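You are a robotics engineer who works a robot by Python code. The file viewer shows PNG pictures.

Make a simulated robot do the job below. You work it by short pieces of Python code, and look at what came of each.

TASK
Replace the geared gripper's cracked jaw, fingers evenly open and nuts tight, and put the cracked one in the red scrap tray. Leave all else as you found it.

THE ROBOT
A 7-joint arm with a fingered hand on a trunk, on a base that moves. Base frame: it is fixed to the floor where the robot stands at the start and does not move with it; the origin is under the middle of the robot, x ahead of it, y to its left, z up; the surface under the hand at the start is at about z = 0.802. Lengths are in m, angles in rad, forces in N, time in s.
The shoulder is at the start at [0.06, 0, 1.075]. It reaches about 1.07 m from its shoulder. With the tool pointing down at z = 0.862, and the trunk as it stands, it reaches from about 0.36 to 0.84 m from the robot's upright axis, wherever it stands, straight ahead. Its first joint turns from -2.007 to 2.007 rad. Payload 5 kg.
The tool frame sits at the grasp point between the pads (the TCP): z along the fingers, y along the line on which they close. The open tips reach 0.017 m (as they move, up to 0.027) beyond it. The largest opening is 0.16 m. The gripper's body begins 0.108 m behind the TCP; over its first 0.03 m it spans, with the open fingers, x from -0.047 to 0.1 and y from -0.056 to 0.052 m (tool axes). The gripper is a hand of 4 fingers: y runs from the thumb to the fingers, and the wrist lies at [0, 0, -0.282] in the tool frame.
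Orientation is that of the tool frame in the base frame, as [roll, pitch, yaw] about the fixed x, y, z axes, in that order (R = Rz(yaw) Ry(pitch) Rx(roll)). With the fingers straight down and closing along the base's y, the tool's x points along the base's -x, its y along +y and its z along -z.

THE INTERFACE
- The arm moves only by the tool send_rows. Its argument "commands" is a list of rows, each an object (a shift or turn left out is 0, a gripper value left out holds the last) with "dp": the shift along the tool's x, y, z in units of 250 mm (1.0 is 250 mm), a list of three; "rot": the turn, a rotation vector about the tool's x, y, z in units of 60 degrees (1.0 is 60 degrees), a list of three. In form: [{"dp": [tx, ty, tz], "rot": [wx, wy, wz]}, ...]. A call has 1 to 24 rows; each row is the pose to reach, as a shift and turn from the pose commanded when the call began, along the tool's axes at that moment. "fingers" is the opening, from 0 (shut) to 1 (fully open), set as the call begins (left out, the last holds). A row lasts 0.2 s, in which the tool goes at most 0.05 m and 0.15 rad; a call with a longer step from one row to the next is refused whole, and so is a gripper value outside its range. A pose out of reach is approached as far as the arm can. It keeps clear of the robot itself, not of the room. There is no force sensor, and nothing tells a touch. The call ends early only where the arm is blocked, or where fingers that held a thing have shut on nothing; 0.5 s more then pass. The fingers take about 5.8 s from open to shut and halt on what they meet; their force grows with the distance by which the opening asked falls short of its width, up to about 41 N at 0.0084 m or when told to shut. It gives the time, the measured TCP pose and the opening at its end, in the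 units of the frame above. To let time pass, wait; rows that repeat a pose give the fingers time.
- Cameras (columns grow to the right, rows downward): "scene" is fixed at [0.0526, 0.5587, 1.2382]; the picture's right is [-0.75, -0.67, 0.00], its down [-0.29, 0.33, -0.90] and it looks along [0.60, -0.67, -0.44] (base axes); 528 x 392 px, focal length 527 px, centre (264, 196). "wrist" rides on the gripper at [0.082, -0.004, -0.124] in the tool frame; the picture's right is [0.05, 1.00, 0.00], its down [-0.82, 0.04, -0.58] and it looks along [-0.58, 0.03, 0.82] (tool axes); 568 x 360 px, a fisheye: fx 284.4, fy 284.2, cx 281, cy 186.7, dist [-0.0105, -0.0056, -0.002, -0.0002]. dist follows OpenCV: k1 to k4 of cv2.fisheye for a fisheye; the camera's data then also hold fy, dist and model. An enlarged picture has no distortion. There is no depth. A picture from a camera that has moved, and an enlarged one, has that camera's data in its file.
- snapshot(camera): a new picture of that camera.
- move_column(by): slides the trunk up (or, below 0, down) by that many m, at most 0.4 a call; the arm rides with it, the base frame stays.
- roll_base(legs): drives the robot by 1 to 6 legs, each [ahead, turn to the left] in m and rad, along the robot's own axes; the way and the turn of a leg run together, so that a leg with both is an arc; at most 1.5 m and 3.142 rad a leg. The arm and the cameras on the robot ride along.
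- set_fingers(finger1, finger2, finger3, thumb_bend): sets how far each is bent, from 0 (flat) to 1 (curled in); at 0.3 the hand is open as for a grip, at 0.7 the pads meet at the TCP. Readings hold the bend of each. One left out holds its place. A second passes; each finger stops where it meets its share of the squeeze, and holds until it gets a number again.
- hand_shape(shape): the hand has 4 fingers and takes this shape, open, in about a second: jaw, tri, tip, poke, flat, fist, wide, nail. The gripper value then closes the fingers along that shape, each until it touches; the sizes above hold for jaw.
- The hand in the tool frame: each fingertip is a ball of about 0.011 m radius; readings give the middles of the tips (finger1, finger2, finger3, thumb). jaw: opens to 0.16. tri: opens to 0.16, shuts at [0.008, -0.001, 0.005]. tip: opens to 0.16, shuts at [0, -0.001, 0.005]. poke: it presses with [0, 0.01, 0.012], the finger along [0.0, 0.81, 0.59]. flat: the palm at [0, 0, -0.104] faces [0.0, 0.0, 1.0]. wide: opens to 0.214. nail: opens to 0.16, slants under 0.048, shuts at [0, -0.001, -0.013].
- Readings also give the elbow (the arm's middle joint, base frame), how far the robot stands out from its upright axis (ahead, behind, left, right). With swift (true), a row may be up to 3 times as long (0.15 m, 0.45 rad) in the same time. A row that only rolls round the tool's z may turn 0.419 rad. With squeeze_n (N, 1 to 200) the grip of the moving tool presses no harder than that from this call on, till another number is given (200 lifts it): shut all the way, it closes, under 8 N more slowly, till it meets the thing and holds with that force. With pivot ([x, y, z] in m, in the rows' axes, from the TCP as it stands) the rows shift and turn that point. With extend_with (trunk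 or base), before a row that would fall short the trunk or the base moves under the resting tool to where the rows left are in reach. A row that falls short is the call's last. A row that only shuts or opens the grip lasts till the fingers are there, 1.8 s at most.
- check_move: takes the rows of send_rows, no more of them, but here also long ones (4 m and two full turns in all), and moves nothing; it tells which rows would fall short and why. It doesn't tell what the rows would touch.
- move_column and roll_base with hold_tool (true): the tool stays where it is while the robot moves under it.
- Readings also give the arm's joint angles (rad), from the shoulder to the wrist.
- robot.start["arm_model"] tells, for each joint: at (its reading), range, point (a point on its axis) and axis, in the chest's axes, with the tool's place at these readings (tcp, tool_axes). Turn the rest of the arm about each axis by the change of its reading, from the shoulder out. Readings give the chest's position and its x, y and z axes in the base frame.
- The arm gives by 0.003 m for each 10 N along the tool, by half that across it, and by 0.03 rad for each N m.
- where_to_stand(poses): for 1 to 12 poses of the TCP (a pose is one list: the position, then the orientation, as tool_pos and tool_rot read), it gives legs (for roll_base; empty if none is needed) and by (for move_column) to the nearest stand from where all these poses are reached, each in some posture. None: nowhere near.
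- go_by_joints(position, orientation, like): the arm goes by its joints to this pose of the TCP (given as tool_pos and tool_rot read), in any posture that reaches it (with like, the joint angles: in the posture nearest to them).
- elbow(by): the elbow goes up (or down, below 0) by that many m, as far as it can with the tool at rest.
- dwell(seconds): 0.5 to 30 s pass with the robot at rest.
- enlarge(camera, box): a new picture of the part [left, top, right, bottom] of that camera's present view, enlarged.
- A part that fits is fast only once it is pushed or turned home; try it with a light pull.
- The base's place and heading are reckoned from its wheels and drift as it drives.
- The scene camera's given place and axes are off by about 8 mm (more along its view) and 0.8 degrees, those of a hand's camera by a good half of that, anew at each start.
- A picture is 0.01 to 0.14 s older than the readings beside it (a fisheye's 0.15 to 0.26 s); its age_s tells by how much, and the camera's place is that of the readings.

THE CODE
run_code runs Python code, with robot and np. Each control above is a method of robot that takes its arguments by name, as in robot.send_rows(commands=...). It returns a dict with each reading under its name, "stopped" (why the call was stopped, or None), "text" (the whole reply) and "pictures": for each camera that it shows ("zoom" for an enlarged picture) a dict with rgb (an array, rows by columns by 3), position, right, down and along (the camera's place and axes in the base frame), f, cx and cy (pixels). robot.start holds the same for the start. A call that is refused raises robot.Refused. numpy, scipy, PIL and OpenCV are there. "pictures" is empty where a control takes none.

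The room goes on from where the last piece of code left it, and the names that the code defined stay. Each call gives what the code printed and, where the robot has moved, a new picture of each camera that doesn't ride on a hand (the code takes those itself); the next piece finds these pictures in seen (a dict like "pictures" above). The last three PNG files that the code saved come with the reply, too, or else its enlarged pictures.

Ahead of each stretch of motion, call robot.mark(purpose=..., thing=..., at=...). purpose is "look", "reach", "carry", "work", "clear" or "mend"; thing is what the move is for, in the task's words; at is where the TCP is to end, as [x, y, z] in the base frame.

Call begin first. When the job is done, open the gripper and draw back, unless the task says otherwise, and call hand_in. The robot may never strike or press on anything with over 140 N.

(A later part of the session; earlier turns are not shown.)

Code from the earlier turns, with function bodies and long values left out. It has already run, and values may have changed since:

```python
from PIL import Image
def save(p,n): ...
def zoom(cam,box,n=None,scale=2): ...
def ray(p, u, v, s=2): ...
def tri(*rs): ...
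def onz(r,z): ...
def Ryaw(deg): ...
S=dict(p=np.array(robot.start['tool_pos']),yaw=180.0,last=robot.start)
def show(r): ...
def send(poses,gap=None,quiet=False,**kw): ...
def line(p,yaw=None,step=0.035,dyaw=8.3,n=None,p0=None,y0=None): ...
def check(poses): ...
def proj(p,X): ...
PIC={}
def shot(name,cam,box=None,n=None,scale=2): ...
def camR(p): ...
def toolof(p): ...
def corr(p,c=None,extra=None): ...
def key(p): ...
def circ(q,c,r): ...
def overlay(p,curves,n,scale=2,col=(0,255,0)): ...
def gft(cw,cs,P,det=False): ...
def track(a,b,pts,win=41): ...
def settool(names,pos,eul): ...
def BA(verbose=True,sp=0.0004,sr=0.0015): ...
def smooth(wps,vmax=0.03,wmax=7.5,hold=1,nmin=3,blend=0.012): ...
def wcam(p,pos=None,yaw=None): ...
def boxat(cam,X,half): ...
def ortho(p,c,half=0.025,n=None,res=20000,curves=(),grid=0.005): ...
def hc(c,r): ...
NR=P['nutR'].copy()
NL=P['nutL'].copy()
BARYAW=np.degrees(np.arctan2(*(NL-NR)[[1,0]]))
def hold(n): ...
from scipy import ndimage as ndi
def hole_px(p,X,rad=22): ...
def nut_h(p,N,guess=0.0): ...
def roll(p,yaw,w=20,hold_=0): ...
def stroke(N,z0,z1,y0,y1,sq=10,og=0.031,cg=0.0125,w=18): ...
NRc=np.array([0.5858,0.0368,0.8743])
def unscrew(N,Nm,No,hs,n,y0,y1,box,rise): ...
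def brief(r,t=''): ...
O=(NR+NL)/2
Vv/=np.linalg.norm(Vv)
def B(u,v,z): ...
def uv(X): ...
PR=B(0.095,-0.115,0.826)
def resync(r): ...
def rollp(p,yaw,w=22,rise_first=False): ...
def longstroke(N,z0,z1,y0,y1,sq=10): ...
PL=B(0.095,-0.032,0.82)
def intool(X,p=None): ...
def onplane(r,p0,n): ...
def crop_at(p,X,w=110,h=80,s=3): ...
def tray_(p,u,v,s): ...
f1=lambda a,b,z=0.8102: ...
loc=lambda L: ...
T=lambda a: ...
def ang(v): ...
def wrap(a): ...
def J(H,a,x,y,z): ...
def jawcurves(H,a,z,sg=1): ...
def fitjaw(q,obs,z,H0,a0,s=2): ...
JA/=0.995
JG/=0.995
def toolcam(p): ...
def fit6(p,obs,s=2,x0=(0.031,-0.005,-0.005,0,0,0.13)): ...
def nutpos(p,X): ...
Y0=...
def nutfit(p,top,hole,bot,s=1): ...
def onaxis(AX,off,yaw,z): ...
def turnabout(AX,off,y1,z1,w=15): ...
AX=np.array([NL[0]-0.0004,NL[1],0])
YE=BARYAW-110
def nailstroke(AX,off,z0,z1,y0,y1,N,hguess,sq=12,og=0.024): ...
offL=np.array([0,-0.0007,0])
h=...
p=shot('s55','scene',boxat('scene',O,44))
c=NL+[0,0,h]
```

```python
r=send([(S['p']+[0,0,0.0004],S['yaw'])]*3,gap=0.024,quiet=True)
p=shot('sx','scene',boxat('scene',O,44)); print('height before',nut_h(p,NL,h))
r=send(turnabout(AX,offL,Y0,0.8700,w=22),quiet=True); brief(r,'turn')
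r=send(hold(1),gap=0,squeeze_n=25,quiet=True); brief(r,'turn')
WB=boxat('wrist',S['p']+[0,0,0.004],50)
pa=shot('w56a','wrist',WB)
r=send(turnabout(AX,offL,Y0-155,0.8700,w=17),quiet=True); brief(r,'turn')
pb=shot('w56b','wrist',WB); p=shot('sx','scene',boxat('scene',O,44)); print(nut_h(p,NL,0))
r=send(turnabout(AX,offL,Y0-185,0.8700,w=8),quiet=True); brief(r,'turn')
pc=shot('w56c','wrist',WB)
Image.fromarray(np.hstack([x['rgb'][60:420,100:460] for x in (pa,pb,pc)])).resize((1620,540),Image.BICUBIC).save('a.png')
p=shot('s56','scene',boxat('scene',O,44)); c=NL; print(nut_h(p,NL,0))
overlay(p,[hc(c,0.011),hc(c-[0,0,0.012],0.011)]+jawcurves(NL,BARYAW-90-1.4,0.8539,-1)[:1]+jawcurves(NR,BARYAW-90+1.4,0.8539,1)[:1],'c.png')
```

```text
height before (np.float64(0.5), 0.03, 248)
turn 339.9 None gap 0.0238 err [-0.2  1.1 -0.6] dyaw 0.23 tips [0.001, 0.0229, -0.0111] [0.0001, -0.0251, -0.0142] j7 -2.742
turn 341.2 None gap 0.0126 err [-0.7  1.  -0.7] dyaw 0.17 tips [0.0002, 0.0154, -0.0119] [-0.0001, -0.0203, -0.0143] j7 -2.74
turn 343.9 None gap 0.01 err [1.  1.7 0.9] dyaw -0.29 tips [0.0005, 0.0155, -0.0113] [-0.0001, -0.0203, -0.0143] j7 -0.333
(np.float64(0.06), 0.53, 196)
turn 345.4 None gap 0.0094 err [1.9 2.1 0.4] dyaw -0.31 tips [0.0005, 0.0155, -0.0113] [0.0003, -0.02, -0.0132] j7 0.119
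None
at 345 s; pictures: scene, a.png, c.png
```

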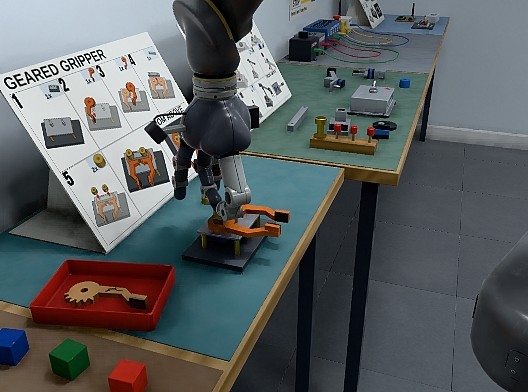

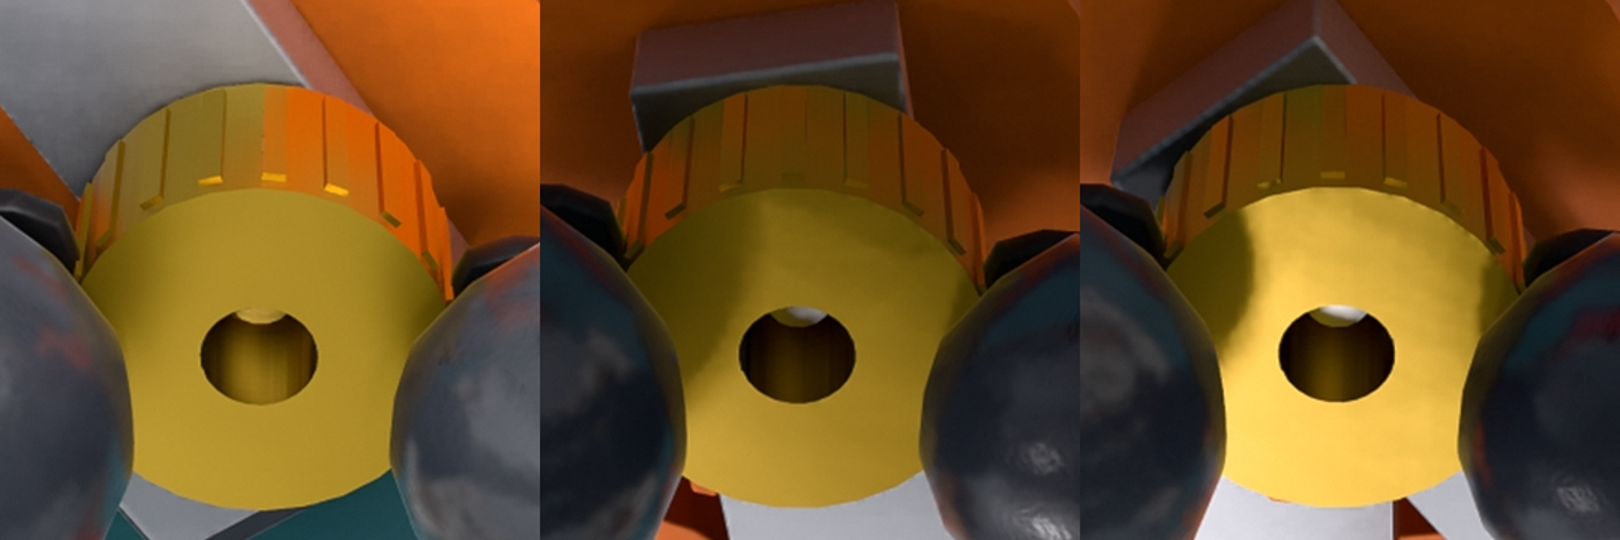

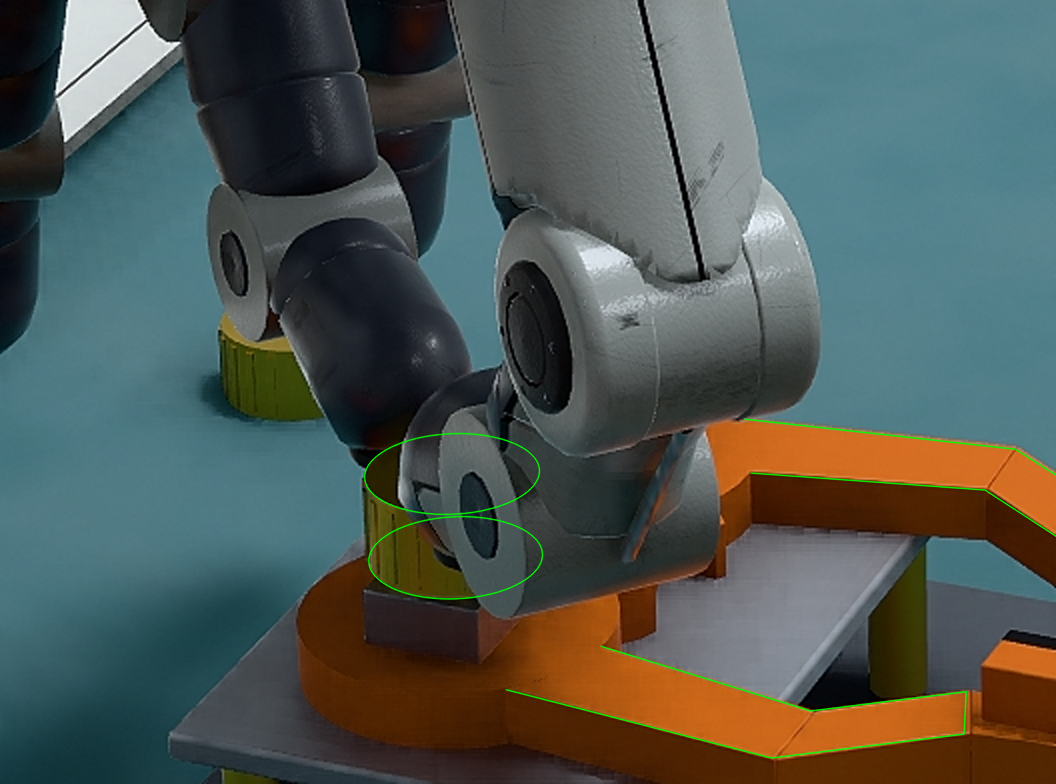

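```python
def ribphase(p,ztop=-0.004):
    q=toolcam(p); g=p['rgb'].astype(np.float32).mean(2)
    u,v=proj(q,np.array([0,-0.0007,ztop]))[0]
    # hole centre by edge fit
    def score(c):
        t=np.linspace(0,2*np.pi,72,endpoint=False); s=[]
        for rr in (0.0030,0.0037):
            uvs=proj(q,np.c_[c[0]+rr*np.cos(t),c[1]+rr*np.sin(t),np.full(72,ztop)]); s.append(ndi.map_coordinates(g,uvs.T[::-1],order=1))
        return np.abs(s[1]-s[0]).clip(0,40).sum()
    cands=[(x,y) for x in np.arange(-.003,.003,.0001) for y in np.arange(-.003,.003,.0001)]
    sc_=np.array([score(c) for c in cands]); c=np.array(cands)[sc_>=sc_.max()*0.97].mean(0)
    th=np.radians(np.arange(-45,45,0.25)); prof=0
    for dz in np.arange(0.003,0.010,0.0005):
        uvs=proj(q,np.c_[c[0]+0.0111*np.cos(th),c[1]+0.0111*np.sin(th),np.full(len(th),ztop+dz)]); prof=prof+np.log(ndi.map_coordinates(g,uvs.T[::-1],order=1)+5)
    hp=prof-ndi.median_filter(prof,13); d=np.clip(-hp,0,None)
    z=(d*np.exp(1j*20*(th+np.sign(th)*np.radians(3.2)))).sum()
    return round(float(np.degrees(np.angle(z))/20),1),(c*1000).round(2)
print([ribphase(x) for x in (pa,pb,pc)])
ims=[pc]; last=ribphase(pc)[0]
for k in range(4):
    y=S['yaw']-12
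    r=send([onaxis(AX,offL,S['yaw']-6,0.87),onaxis(AX,offL,y,0.87),onaxis(AX,offL,y,0.87)],quiet=True); brief(r,'turn')
    x=shot('w57','wrist',WB); ims.append(x); ph=ribphase(x); print(ph)
    if abs((ph[0]-last+9)%18-9)>2.5: break
    last=ph[0]
Image.fromarray(np.hstack([x['rgb'][60:420,100:460] for x in ims])).save('a.png')
p=shot('s57','scene',boxat('scene',O,44)); c=NL
overlay(p,[hc(c,0.011),hc(c-[0,0,0.012],0.011)]+jawcurves(NL,BARYAW-90-1.4,0.8539,-1)[:1]+jawcurves(NR,BARYAW-90+1.4,0.8539,1)[:1],'c.png')
```

```text
[(1.3, array([-1.25, -0.77])), (-4.2, array([-1.05, -0.85])), (-4.0, array([-1.3 , -0.95]))]
turn 346.1 None gap 0.0093 err [2.  1.8 0.4] dyaw -0.11 tips [0.0005, 0.0155, -0.0113] [0.0003, -0.02, -0.0132] j7 0.298
(-3.8, array([-0.94, -1.08]))
turn 346.8 None gap 0.0093 err [ 1.1  1.6 -0.5] dyaw -0.09 tips [0.0005, 0.0155, -0.0113] [0.0003, -0.02, -0.0132] j7 0.478
(-4.1, array([-0.92, -1.09]))
turn 347.5 None gap 0.0093 err [ 1.1  1.4 -0.6] dyaw 0.22 tips [0.0005, 0.0155, -0.0113] [0.0003, -0.02, -0.0132] j7 0.656
(-4.3, array([-1.23, -1.01]))
turn 348.2 None gap 0.0093 err [ 0.7  0.4 -0.7] dyaw 0.36 tips [0.0005, 0.0155, -0.0113] [0.0003, -0.02, -0.0132] j7 0.836
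(-4.4, array([-0.86, -1.11]))
at 348 s; pictures: scene, a.png, c.png
```

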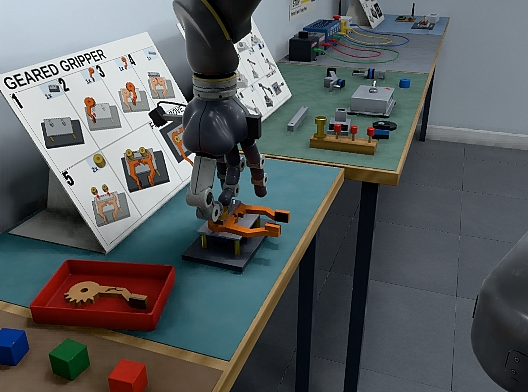

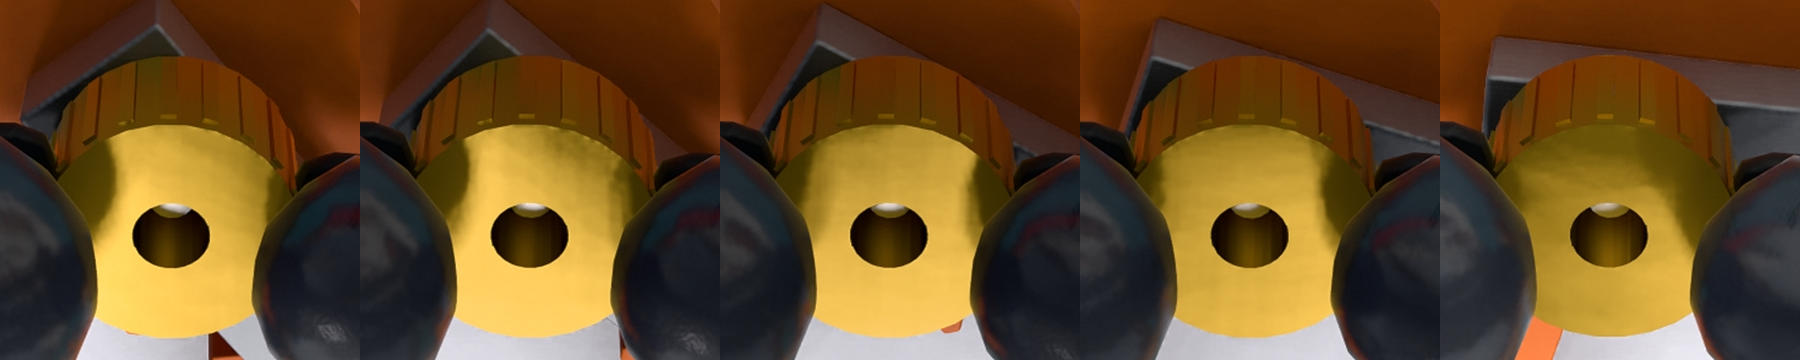

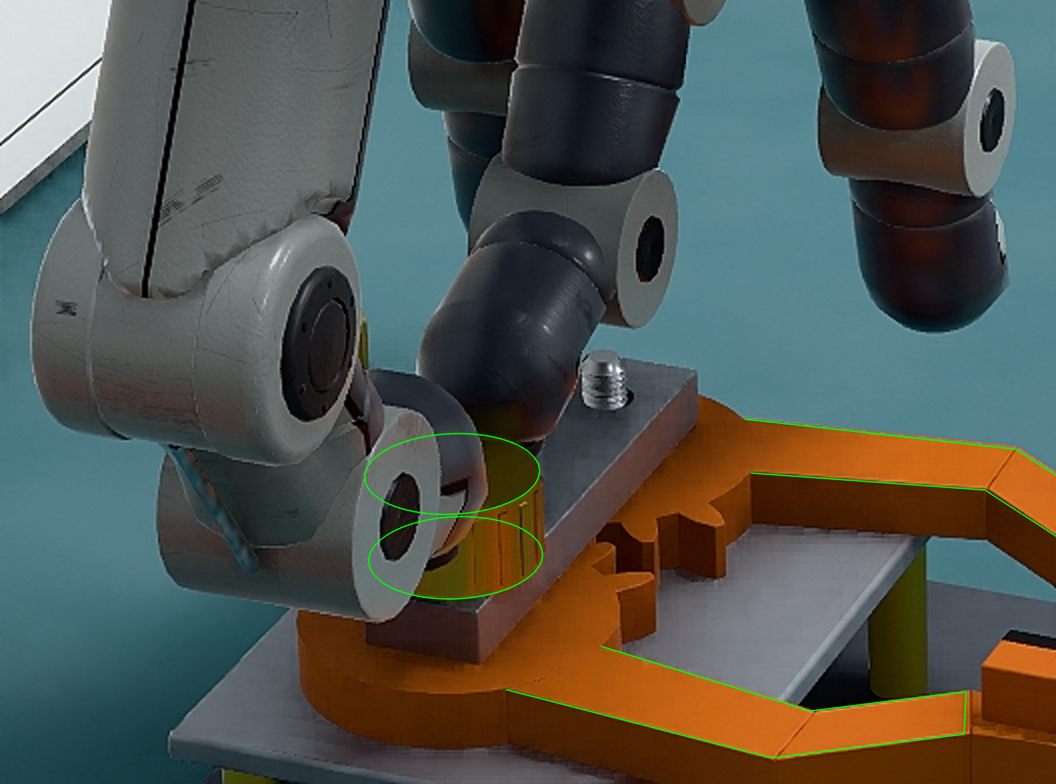

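```python
y=YE
r=send([onaxis(AX,offL,a,0.87) for a in (S['yaw']-7,S['yaw']-14,y,y)],quiet=True); brief(r,'turn')
x=shot('w58','wrist',WB,'a.png',scale=1); print(ribphase(x))
r=send([(S['p']+[0,0,0.0006],S['yaw'])]*3,gap=0.026,quiet=True); brief(r,'turn')
x=shot('w58o','wrist',WB); print(ribphase(x))
p=shot('s58','scene',boxat('scene',O,44),'c.png'); print('height',nut_h(p,NL,0))
X=NL-[0,0,0.010]
ims=[crop_at(PIC[k],X,70,70,3) for k in('zA','s55','s56','s58')]
ims2=[crop_at(PIC[k],NR-[0,0,0.012],70,50,3) for k in('s8g','s55','s57','s58')]
Image.fromarray(np.vstack([np.hstack(ims),np.hstack(ims2)])).save('b.png')
```

```text
turn 349.1 None gap 0.0094 err [1.  0.2 0.6] dyaw 0.54 tips [0.0005, 0.0155, -0.0113] [0.0003, -0.02, -0.0132] j7 1.114
(-5.9, array([-0.7 , -1.14]))
turn 351.0 None gap 0.0266 err [ 0.2  0.9 -0.5] dyaw 0.08 tips [-0.0008, 0.0245, -0.0124] [-0.0002, -0.026, -0.0145] j7 1.121
(-7.9, array([ 0.38, -0.14]))
height (np.float64(-0.03), 0.05, 246)
at 351 s; pictures: scene, a.png, c.png, b.png
```

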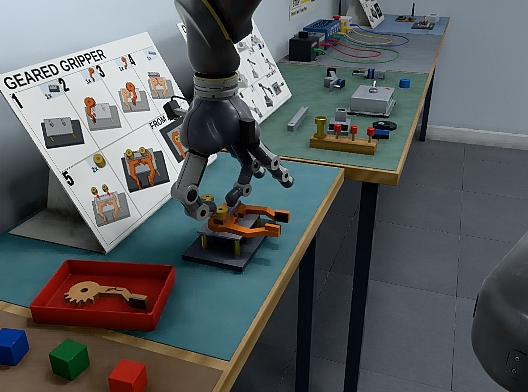

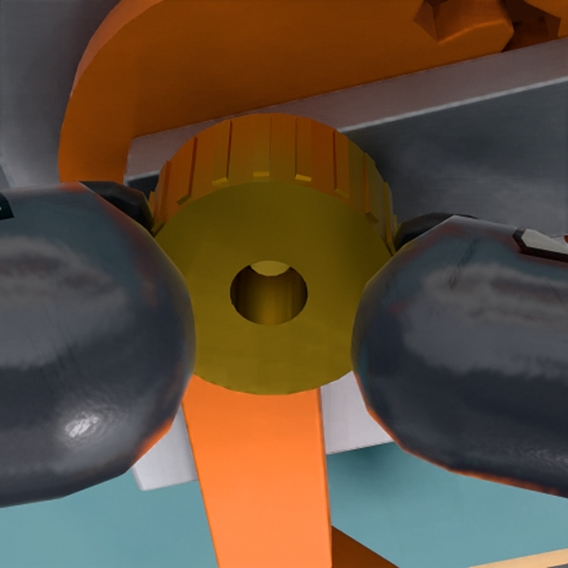

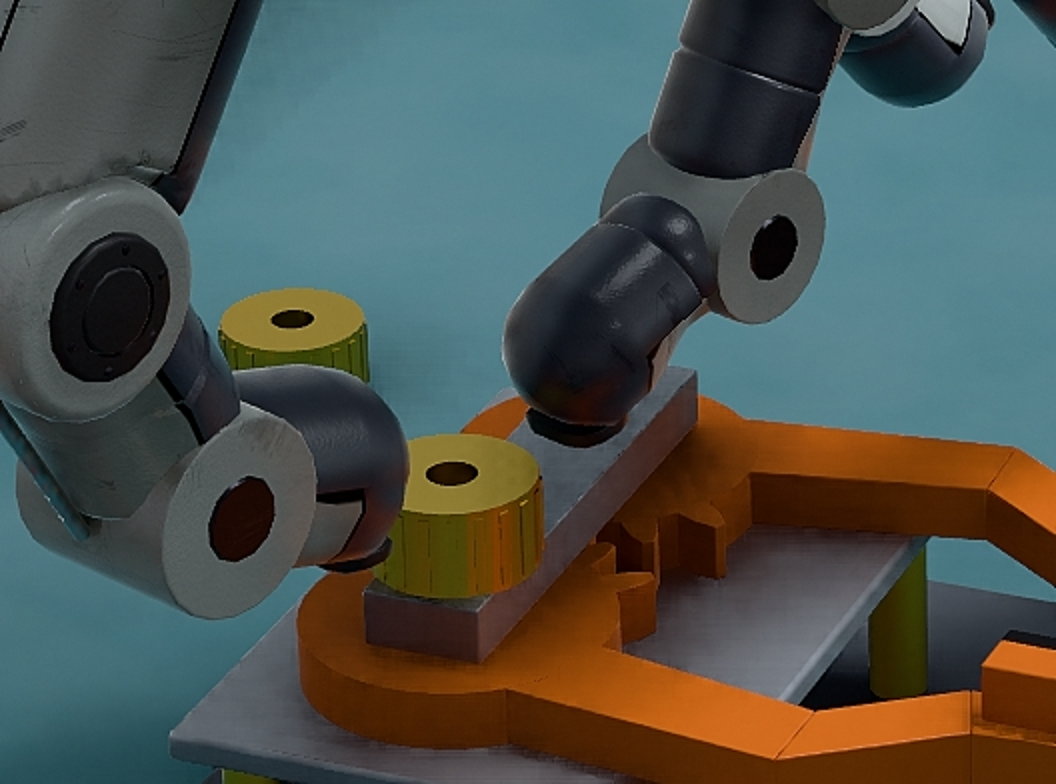

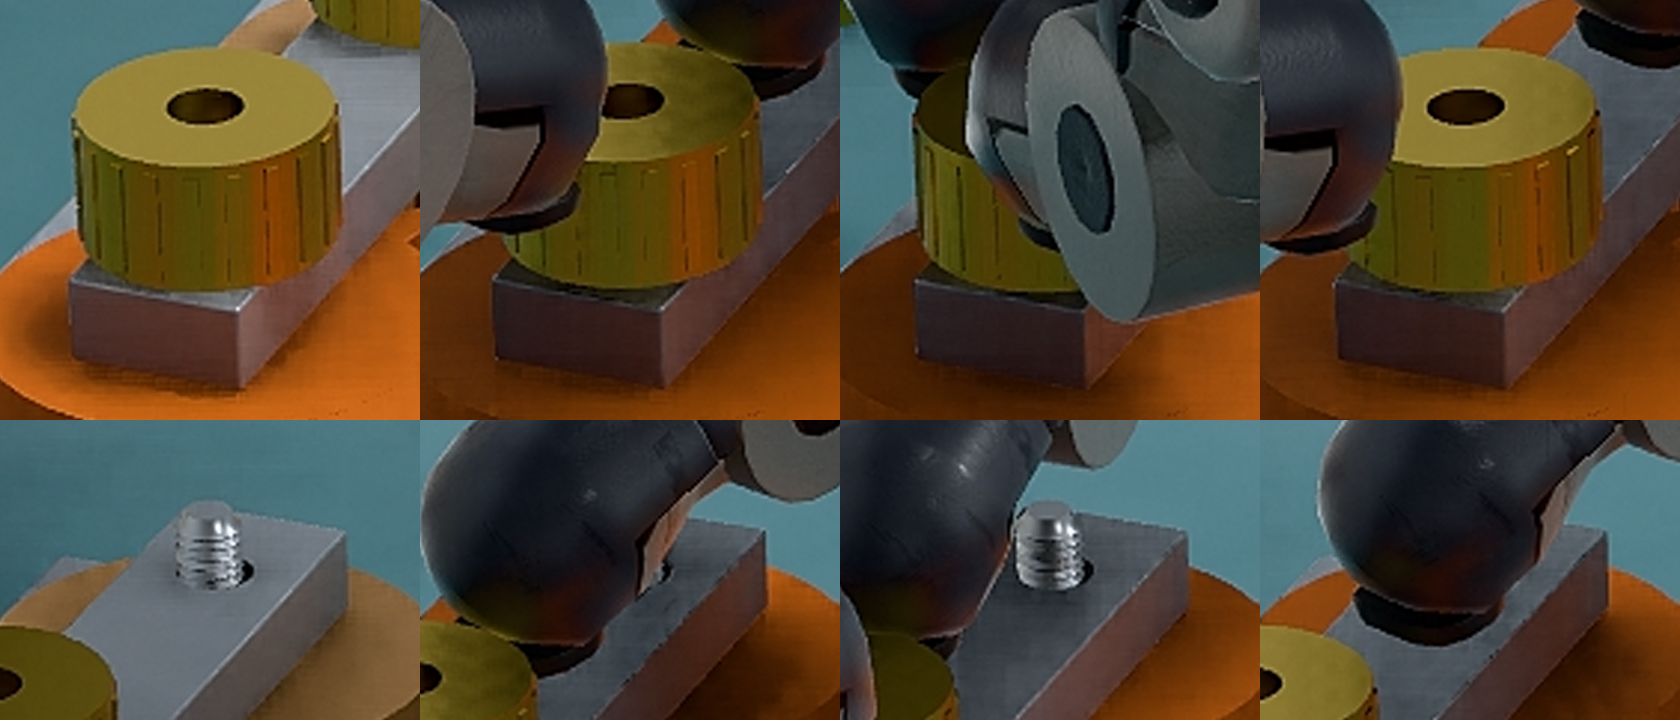

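```python
def tipvis(p,ztop=-0.004):
    q=toolcam(p); _,c=ribphase(p,ztop); c=c/1000; g=p['rgb'].astype(np.float32).mean(2)
    xs=np.arange(-0.0045,0.0045,0.00002); prof=0
    for dy in np.arange(-0.0005,0.00051,0.0001):
        u=proj(q,np.c_[c[0]+xs,np.full(len(xs),c[1]+dy),np.full(len(xs),ztop)]); prof=prof+ndi.map_coordinates(g,u.T[::-1],order=3)
    d=np.gradient(ndi.gaussian_filter1d(prof,3))
    def edge(lo,hi,sg):
        m=(xs>lo)&(xs<hi); w=np.clip(sg*d[m]-0.5*(sg*d[m]).max(),0,None); return (xs[m]*w).sum()/w.sum()
    return round((edge(0.001,0.0029,1)-edge(-0.0042,-0.0026,-1))*1000,3)
for k in('w12a','w12','w4','w5','w56a','w56b','w56c','w57','w58','w58o'): print(k,tipvis(PIC[k],-0.004 if k[:3] in('w56','w57','w58') else 0.0015))
Image.fromarray(np.hstack([PIC[k]['rgb'][60:420,100:460] for k in ('w58','w58o')])).resize((1440,720),Image.BICUBIC).save('a.png')
```

```text
w12a 5.746
w12 5.202
w4 5.743
w5 5.181
w56a 5.647
w56b 5.717
w56c 5.499
w57 5.333
w58 5.152
w58o 5.137
at 351 s; pictures: a.png
```

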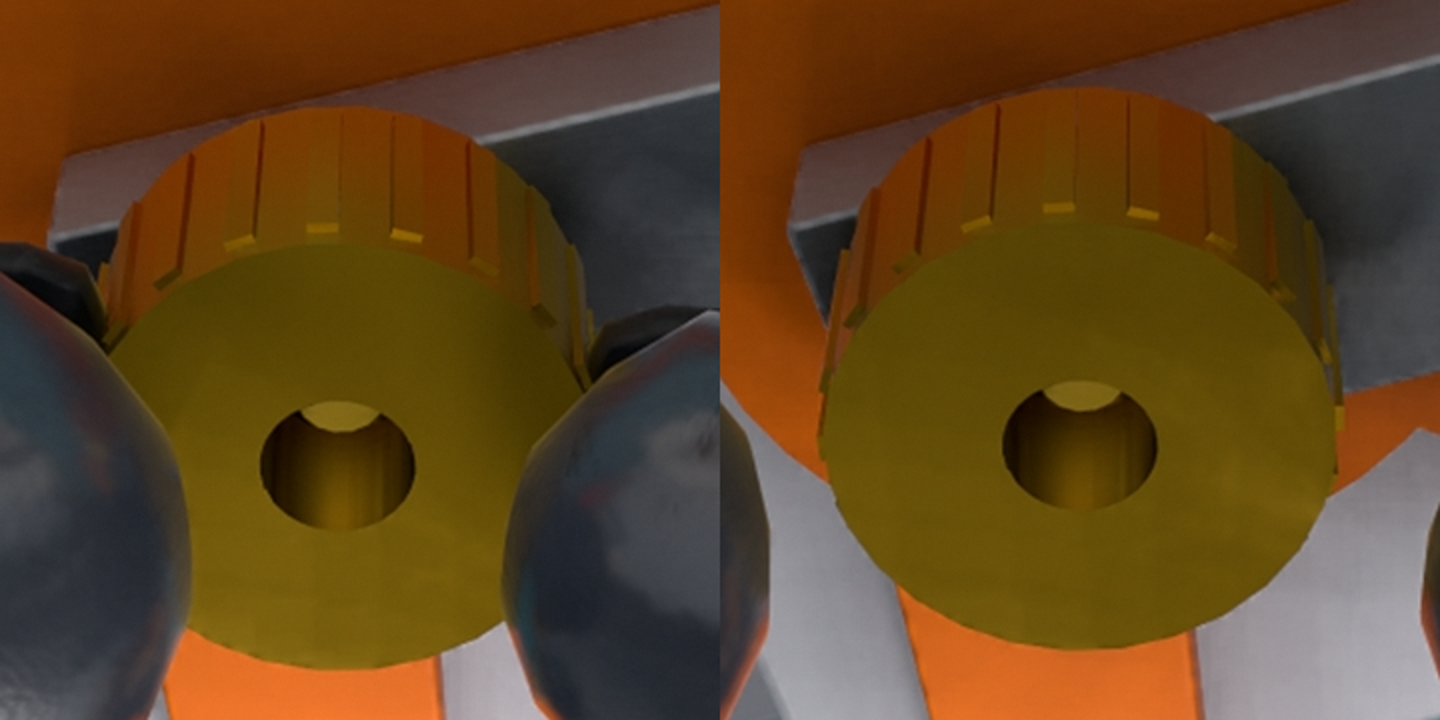

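```python
PRc=nutpos(PIC['s58'],PR)+(np.array([PL[0],PL[1],0.814])-np.array([0.678,0.0625,0.814])); print(PRc)
PRc=(PRc+np.array([0.7073,-0.0142,0.814]))/2
robot.mark(purpose='reach',thing='first nut',at=[float(PRc[0]),float(PRc[1]),0.809])
path=smooth([(S['p']+[0,0,0.022],S['yaw']+10),(B(0.035,-0.06,0.892),BARYAW+15),(B(0.088,-0.11,0.875),BARYAW+82),((PRc[0],PRc[1],0.822),BARYAW+90)],vmax=0.024,wmax=12,hold=3,blend=0.012)
print(len(path))
r=send(path,swift=True)
p=shot('w59','wrist',boxat('wrist',PRc,50))
ortho(p,PRc,0.02,'a.png',curves=[hc(PRc,0.011),hc(PRc,0.0033)]);
p=shot('s59','scene',boxat('scene',O,44),'c.png'); print(nut_h(p,NL,0))
```

```text
[ 0.7083 -0.0156  0.814 ]
23
{'time': 355.8, 'stopped': None, 'tool_pos': [0.7079, -0.0145, 0.8212], 'tool_rot': [-3.14, 0.002, -2.767], 'finger_gap': 0.0266, 'fingertips': [[0.0305, 0.1256, -0.0155], [-0.0008, 0.0245, -0.0124], [-0.0303, 0.1247, -0.0138], [-0.0002, -0.026, -0.0145]], 'bend': [0.01, 0.69, 0.02, 0.54], 'joint angles': [0.136, 0.831, 0.175, 1.396, -0.454, 1.084, -2.157]}
 cmd [ 0.7078 -0.0149  0.822 ] 201.40774364534315  err mm [ 0.1177  0.4084 -0.8   ]
(np.float64(-0.03), 0.05, 246)
at 356 s; pictures: scene, a.png, c.png
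```

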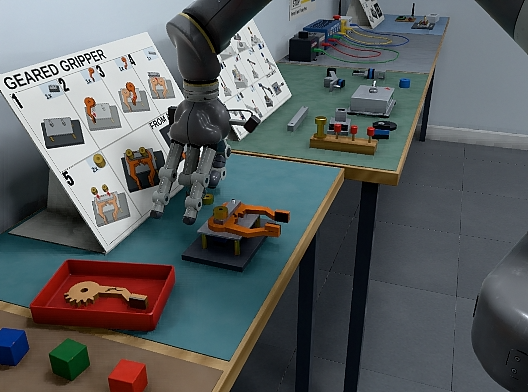

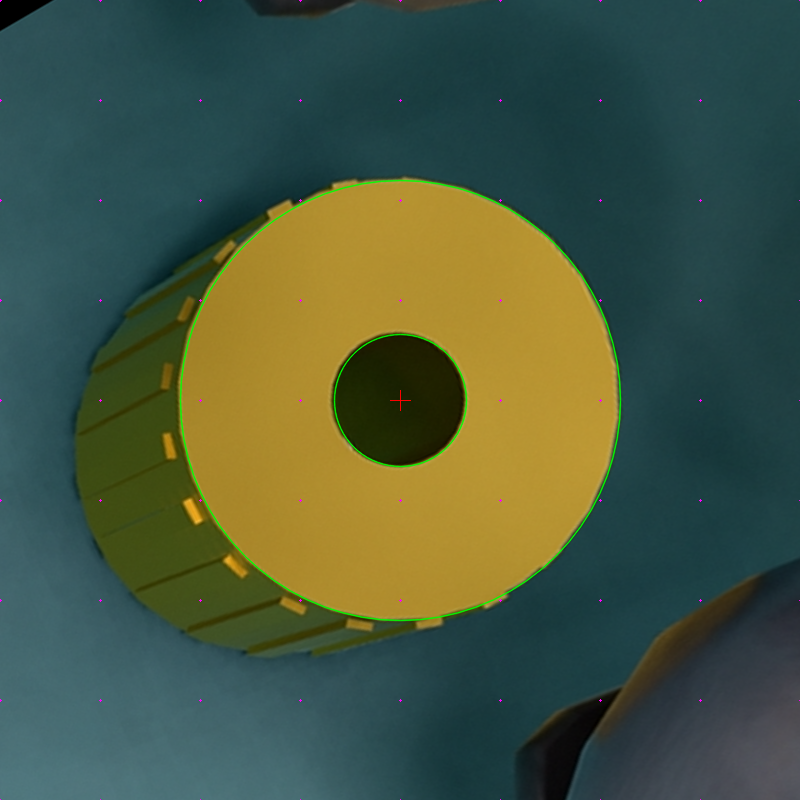

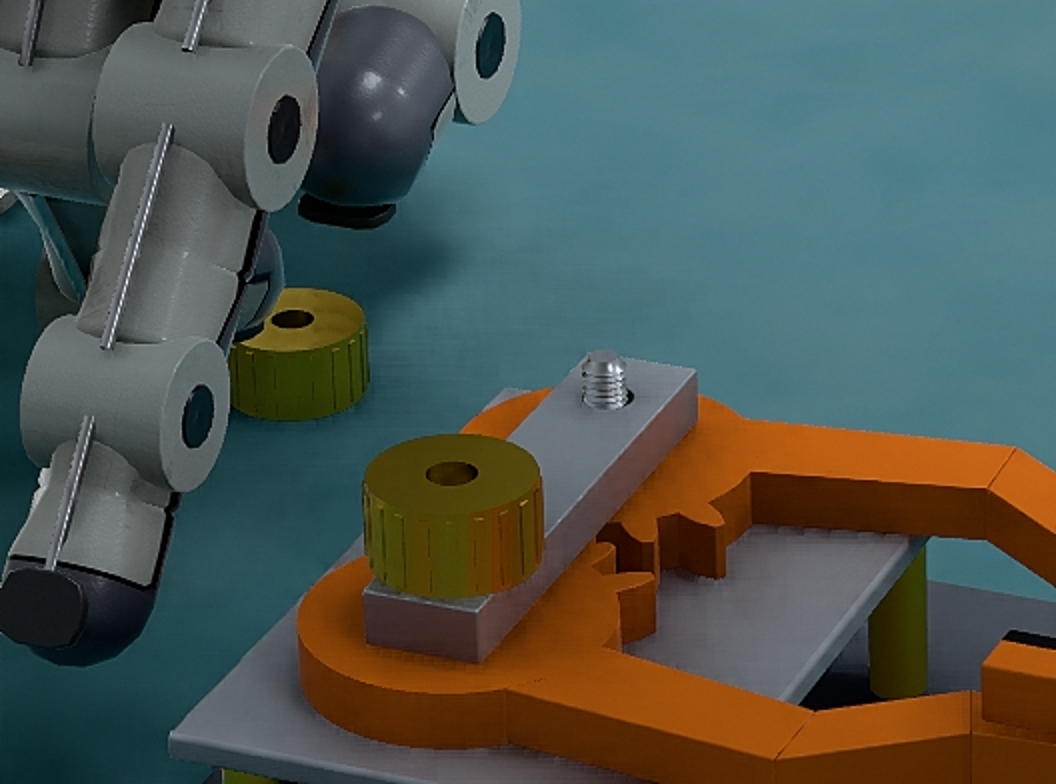

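```python
G=np.array([PRc[0]-0.0002,PRc[1]-0.0001,0.8087])
r=send(line(G,n=3))
r=send(hold(1),gap=0,squeeze_n=12)
robot.mark(purpose='carry',thing='first nut, onto its stud',at=[float(NRc[0]),float(NRc[1]),0.873])
r=send([(G+[0,0,h],S['yaw']) for h in (0.005,0.013,0.021,0.029)])
p=shot('w60','wrist',boxat('wrist',S['p']+[0,0,0.005],50),'b.png',scale=1)
if not r['stopped'] and r['finger_gap']>0.009:
    c=ribphase(p,-0.0045)[1]/1000; print(c); offR=np.array([c[0],c[1],0])
    Y0R=BARYAW+111; AXR=np.array([NR[0]-0.0004,NR[1],0]); g=onaxis(AXR,offR,Y0R,0.8795)[0]
    path=smooth([(G+[0,0,0.086],S['yaw']+3),((g[0],g[1],0.900),Y0R-1),(g,Y0R)],vmax=0.02,wmax=8,hold=3,blend=0.014)
    r=send(path)
    p=shot('w61','wrist',boxat('wrist',S['p']-[0,0,0.005],90),'a.png')
    p=shot('s61','scene',boxat('scene',O+[0,0,0.005],44)); c=NR+[0,0,0.0102]
    overlay(p,[hc(c,0.011),hc(c-[0,0,0.012],0.011)],'c.png')
```

```text
{'time': 356.7, 'stopped': None, 'tool_pos': [0.7076, -0.0139, 0.8081], 'tool_rot': [-3.14, 0.002, -2.767], 'finger_gap': 0.0266, 'fingertips': [[0.0305, 0.1256, -0.0155], [-0.0008, 0.0245, -0.0124], [-0.0303, 0.1247, -0.0138], [-0.0002, -0.026, -0.0145]], 'bend': [0.01, 0.69, 0.02, 0.54], 'joint angles': [0.134, 0.85, 0.173, 1.4, -0.452, 1.058, -2.145]}
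 cmd [ 0.7076 -0.015   0.8087] 201.40774364534315  err mm [ 0.0177  1.1084 -0.6   ]
{'time': 358.0, 'stopped': None, 'tool_pos': [0.7075, -0.0138, 0.8086], 'tool_rot': [-3.14, 0.002, -2.767], 'finger_gap': 0.0128, 'fingertips': [[0.0299, 0.119, -0.0096], [0.0, 0.0155, -0.0113], [-0.0299, 0.1171, -0.0094], [-0.0003, -0.0212, -0.0143]], 'bend': [0.07, 0.72, 0.09, 0.57], 'joint angles': [0.134, 0.848, 0.175, 1.4, -0.452, 1.058, -2.143]}
 cmd [ 0.7076 -0.015   0.8087] 201.40774364534315  err mm [-0.0823  1.2084 -0.1   ]
{'time': 359.3, 'stopped': None, 'tool_pos': [0.7072, -0.0154, 0.8376], 'tool_rot': [-3.14, 0.002, -2.767], 'finger_gap': 0.0109, 'fingertips': [[0.031, 0.0972, 0.0045], [0.0, 0.0155, -0.0113], [-0.0299, 0.096, 0.0034], [0.0002, -0.0205, -0.013]], 'bend': [0.25, 0.72, 0.26, 0.57], 'joint angles': [0.138, 0.806, 0.178, 1.398, -0.461, 1.112, -2.166]}
 cmd [ 0.7076 -0.015   0.8377] 201.40774364534315  err mm [-0.3823 -0.3916 -0.1   ]
[ 0.0001 -0.0014]
{'time': 362.4, 'stopped': None, 'tool_pos': [0.5849, 0.0394, 0.8785], 'tool_rot': [3.135, 0.003, -2.403], 'finger_gap': 0.0108, 'fingertips': [[0.0294, 0.0953, 0.0043], [0.0006, 0.015, -0.0115], [-0.0293, 0.0949, 0.0048], [0.0002, -0.0205, -0.013]], 'bend': [0.27, 0.72, 0.26, 0.57], 'joint angles': [0.18, 0.496, 0.309, 1.847, -0.445, 0.967, -2.344]}
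 cmd [0.5849 0.0378 0.8795] 222.40774364534315  err mm [ 0.0304  1.5663 -1.    ]
at 362 s; pictures: scene, b.png, a.png, c.png
```

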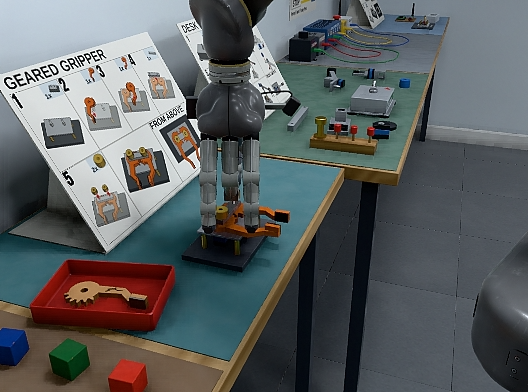

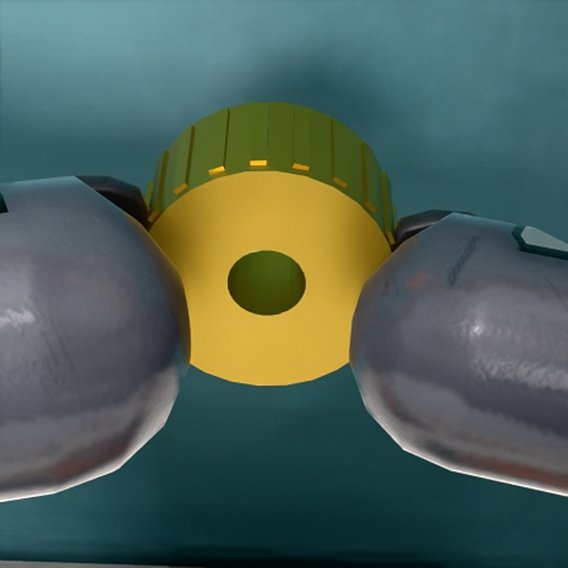

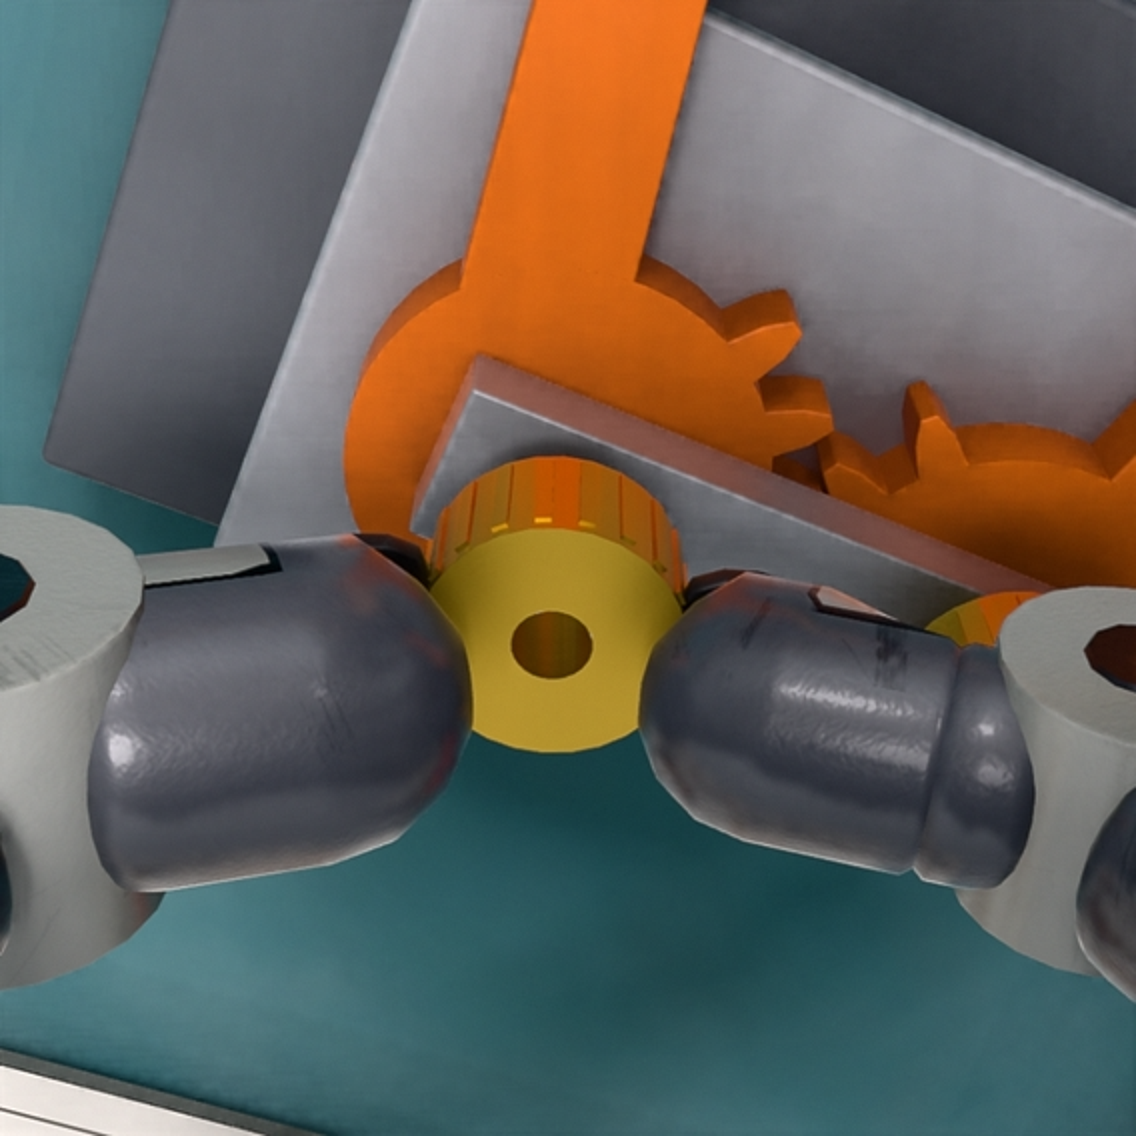

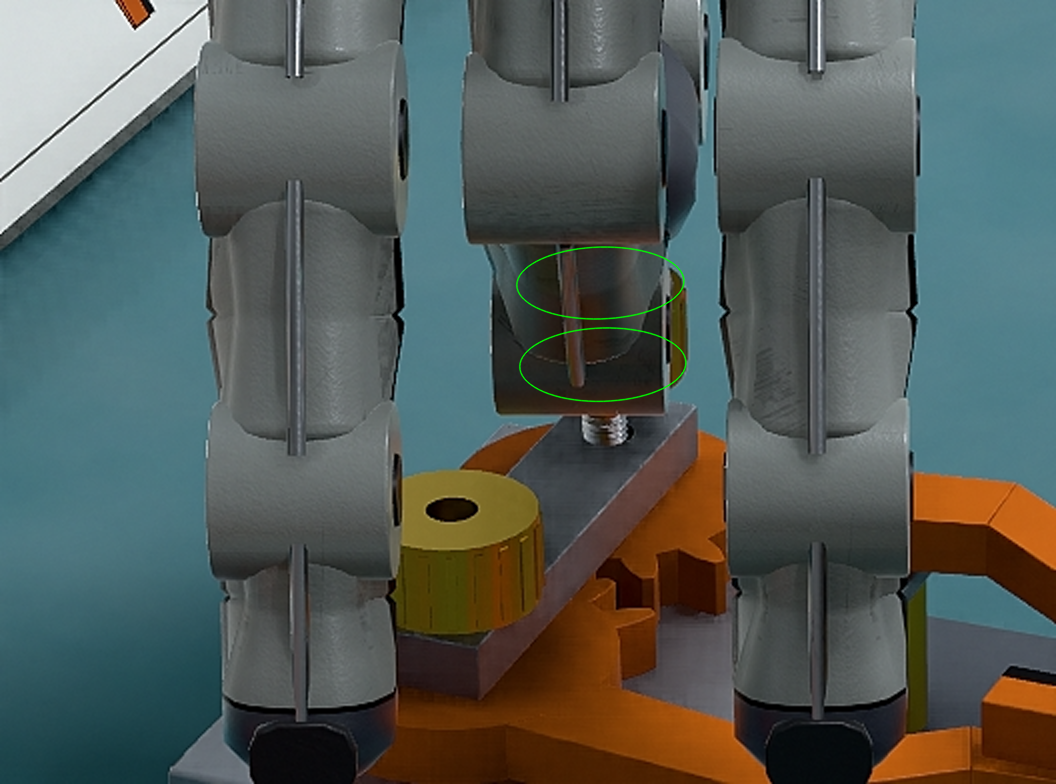

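```python
qw=corr(wcam(PIC['w61'])); ds=[]
for l,px in ((JA[0],(636,280)),(JA[5],(459,291)),(JG[0],(728,342))):
    ds.append(onz(ray(qw,*px),0.8539)-J(NR,BARYAW-90+1.4,l[0],l[1],0.8539))
print(np.array(ds)*1000); d=np.mean(ds,0)
e=Ryaw(S['yaw']).T@(NR+d-AXR); print('stud - nut in tool axes',e[:2]*1000)
AX1=AXR+Ryaw(S['yaw'])@np.array([0.3*e[0],e[1],0])
if np.abs(e[:2]).max()<0.003:
    r=send([onaxis(AX1,offR,S['yaw'],z) for z in (0.879,0.878,0.877,0.8757,0.8745,0.8735,0.8728,0.8728)])
    p=shot('w62','wrist',boxat('wrist',S['p']-[0,0,0.005],90),'a.png')
    p=shot('s62','scene',boxat('scene',O,44)); c=NR+[0,0,0.004]
    overlay(p,[hc(c,0.011),hc(c-[0,0,0.012],0.011)],'c.png')
```

```text
[[-0.5816 -0.1318  0.    ]
 [ 0.0252  0.316   0.    ]
 [-0.7445  0.2525  0.    ]]
stud - nut in tool axes [-0.0733  0.1302]
{'time': 364.1, 'stopped': None, 'tool_pos': [0.5837, 0.0392, 0.8735], 'tool_rot': [3.135, 0.004, -2.405], 'finger_gap': 0.0109, 'fingertips': [[0.0294, 0.0953, 0.0043], [-0.0002, 0.016, -0.0113], [-0.0293, 0.0949, 0.0048], [0.0002, -0.0205, -0.013]], 'bend': [0.27, 0.72, 0.26, 0.57], 'joint angles': [0.176, 0.504, 0.305, 1.852, -0.445, 0.953, -2.335]}
 cmd [0.5848 0.0379 0.8728] 222.40774364534315  err mm [-1.098   1.2553  0.7   ]
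at 364 s; pictures: scene, a.png, c.png
```

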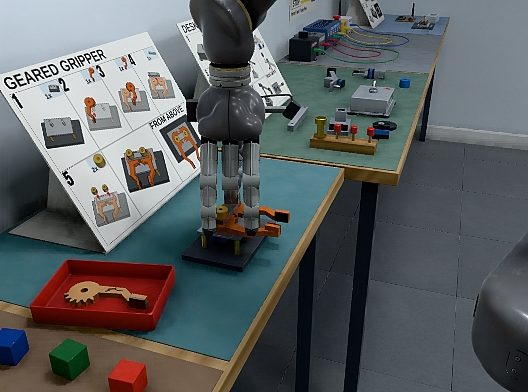

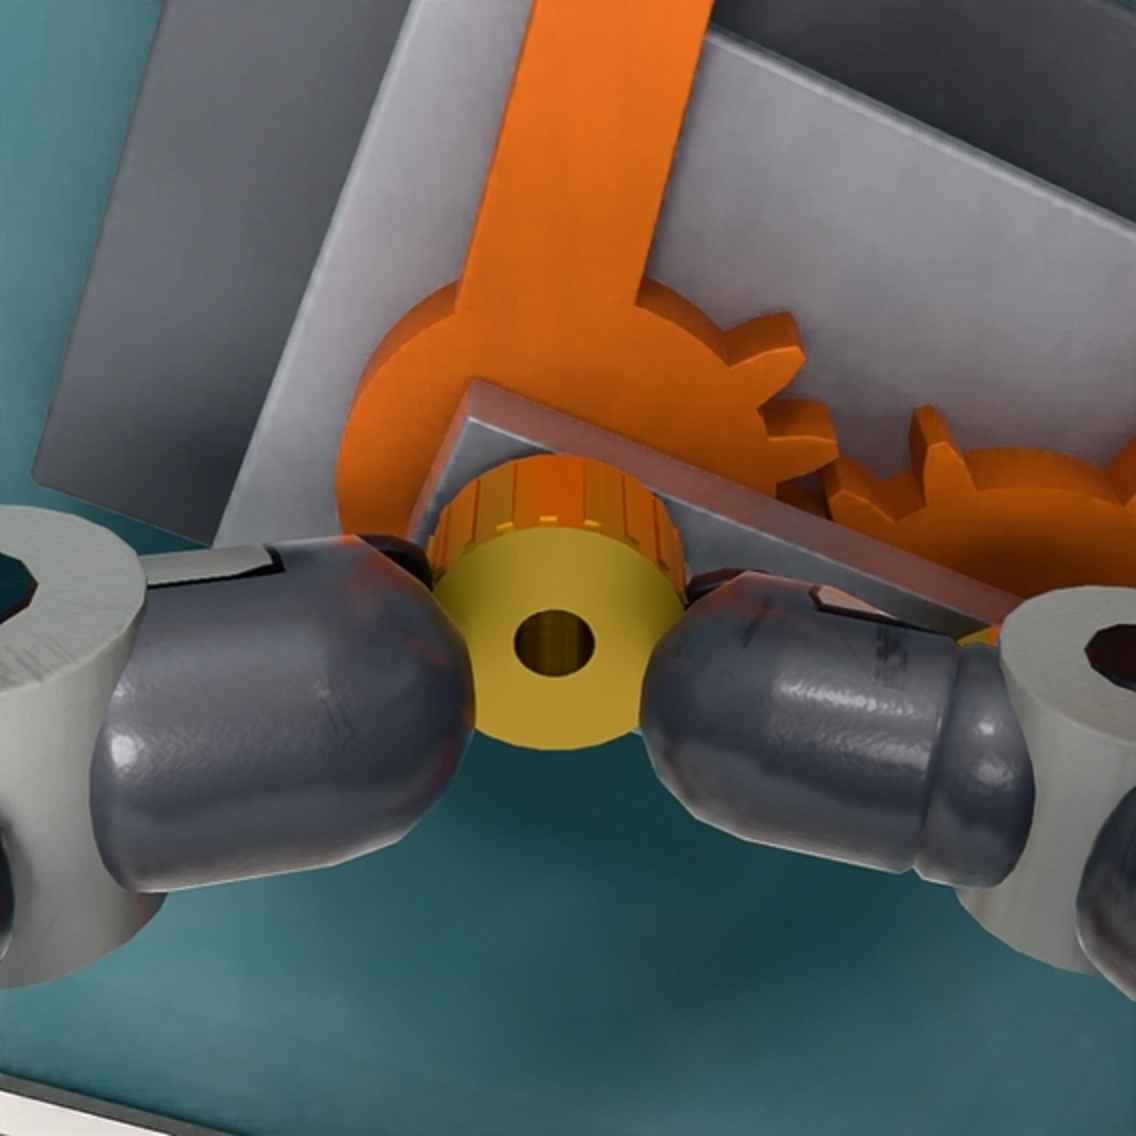

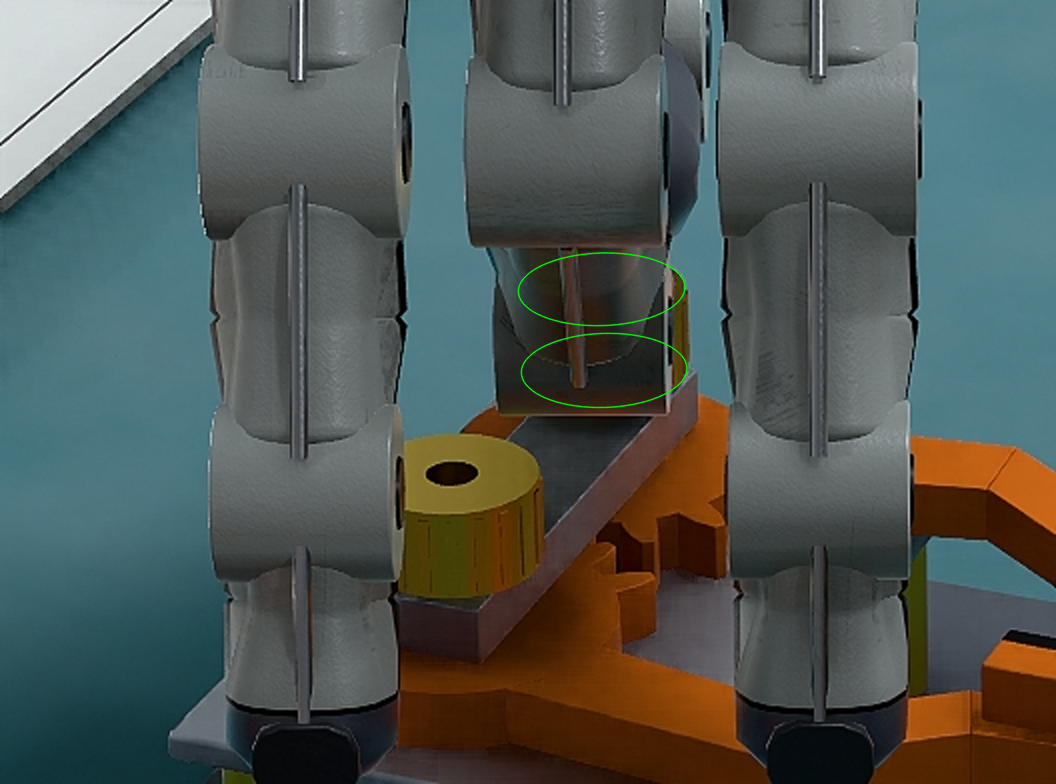

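```python
robot.mark(purpose='work',thing='nut over the new jaw (screw down and tighten)',at=[float(NRc[0]),float(NRc[1]),0.870])
YER=BARYAW-53; offR=np.array([0.0001,-0.0011,0])
r=send(turnabout(AXR,offR,YER,0.8724,w=14))
p=shot('w63','wrist',boxat('wrist',S['p']+[0,0,0.004]+0.015*Vv,110),'a.png')
p=shot('s63','scene',boxat('scene',O,44)); c=NR+[0,0,0.00355]
overlay(p,[hc(c,0.011),hc(c-[0,0,0.012],0.011)],'c.png')
```

```text
{'time': 367.2, 'stopped': None, 'tool_pos': [0.5858, 0.0372, 0.8737], 'tool_rot': [3.14, -0.004, 1.013], 'finger_gap': 0.0106, 'fingertips': [[0.0294, 0.0953, 0.0043], [-0.0002, 0.0169, -0.0114], [-0.0293, 0.0949, 0.0048], [0.0002, -0.0205, -0.013]], 'bend': [0.27, 0.72, 0.26, 0.57], 'joint angles': [-0.347, 0.51, -0.344, 1.848, -0.023, 0.953, 0.188]}
 cmd [0.5866 0.0361 0.8724] 58.407743645343146  err mm [-0.8049  1.0926  1.3   ]
at 367 s; pictures: scene, a.png, c.png
```

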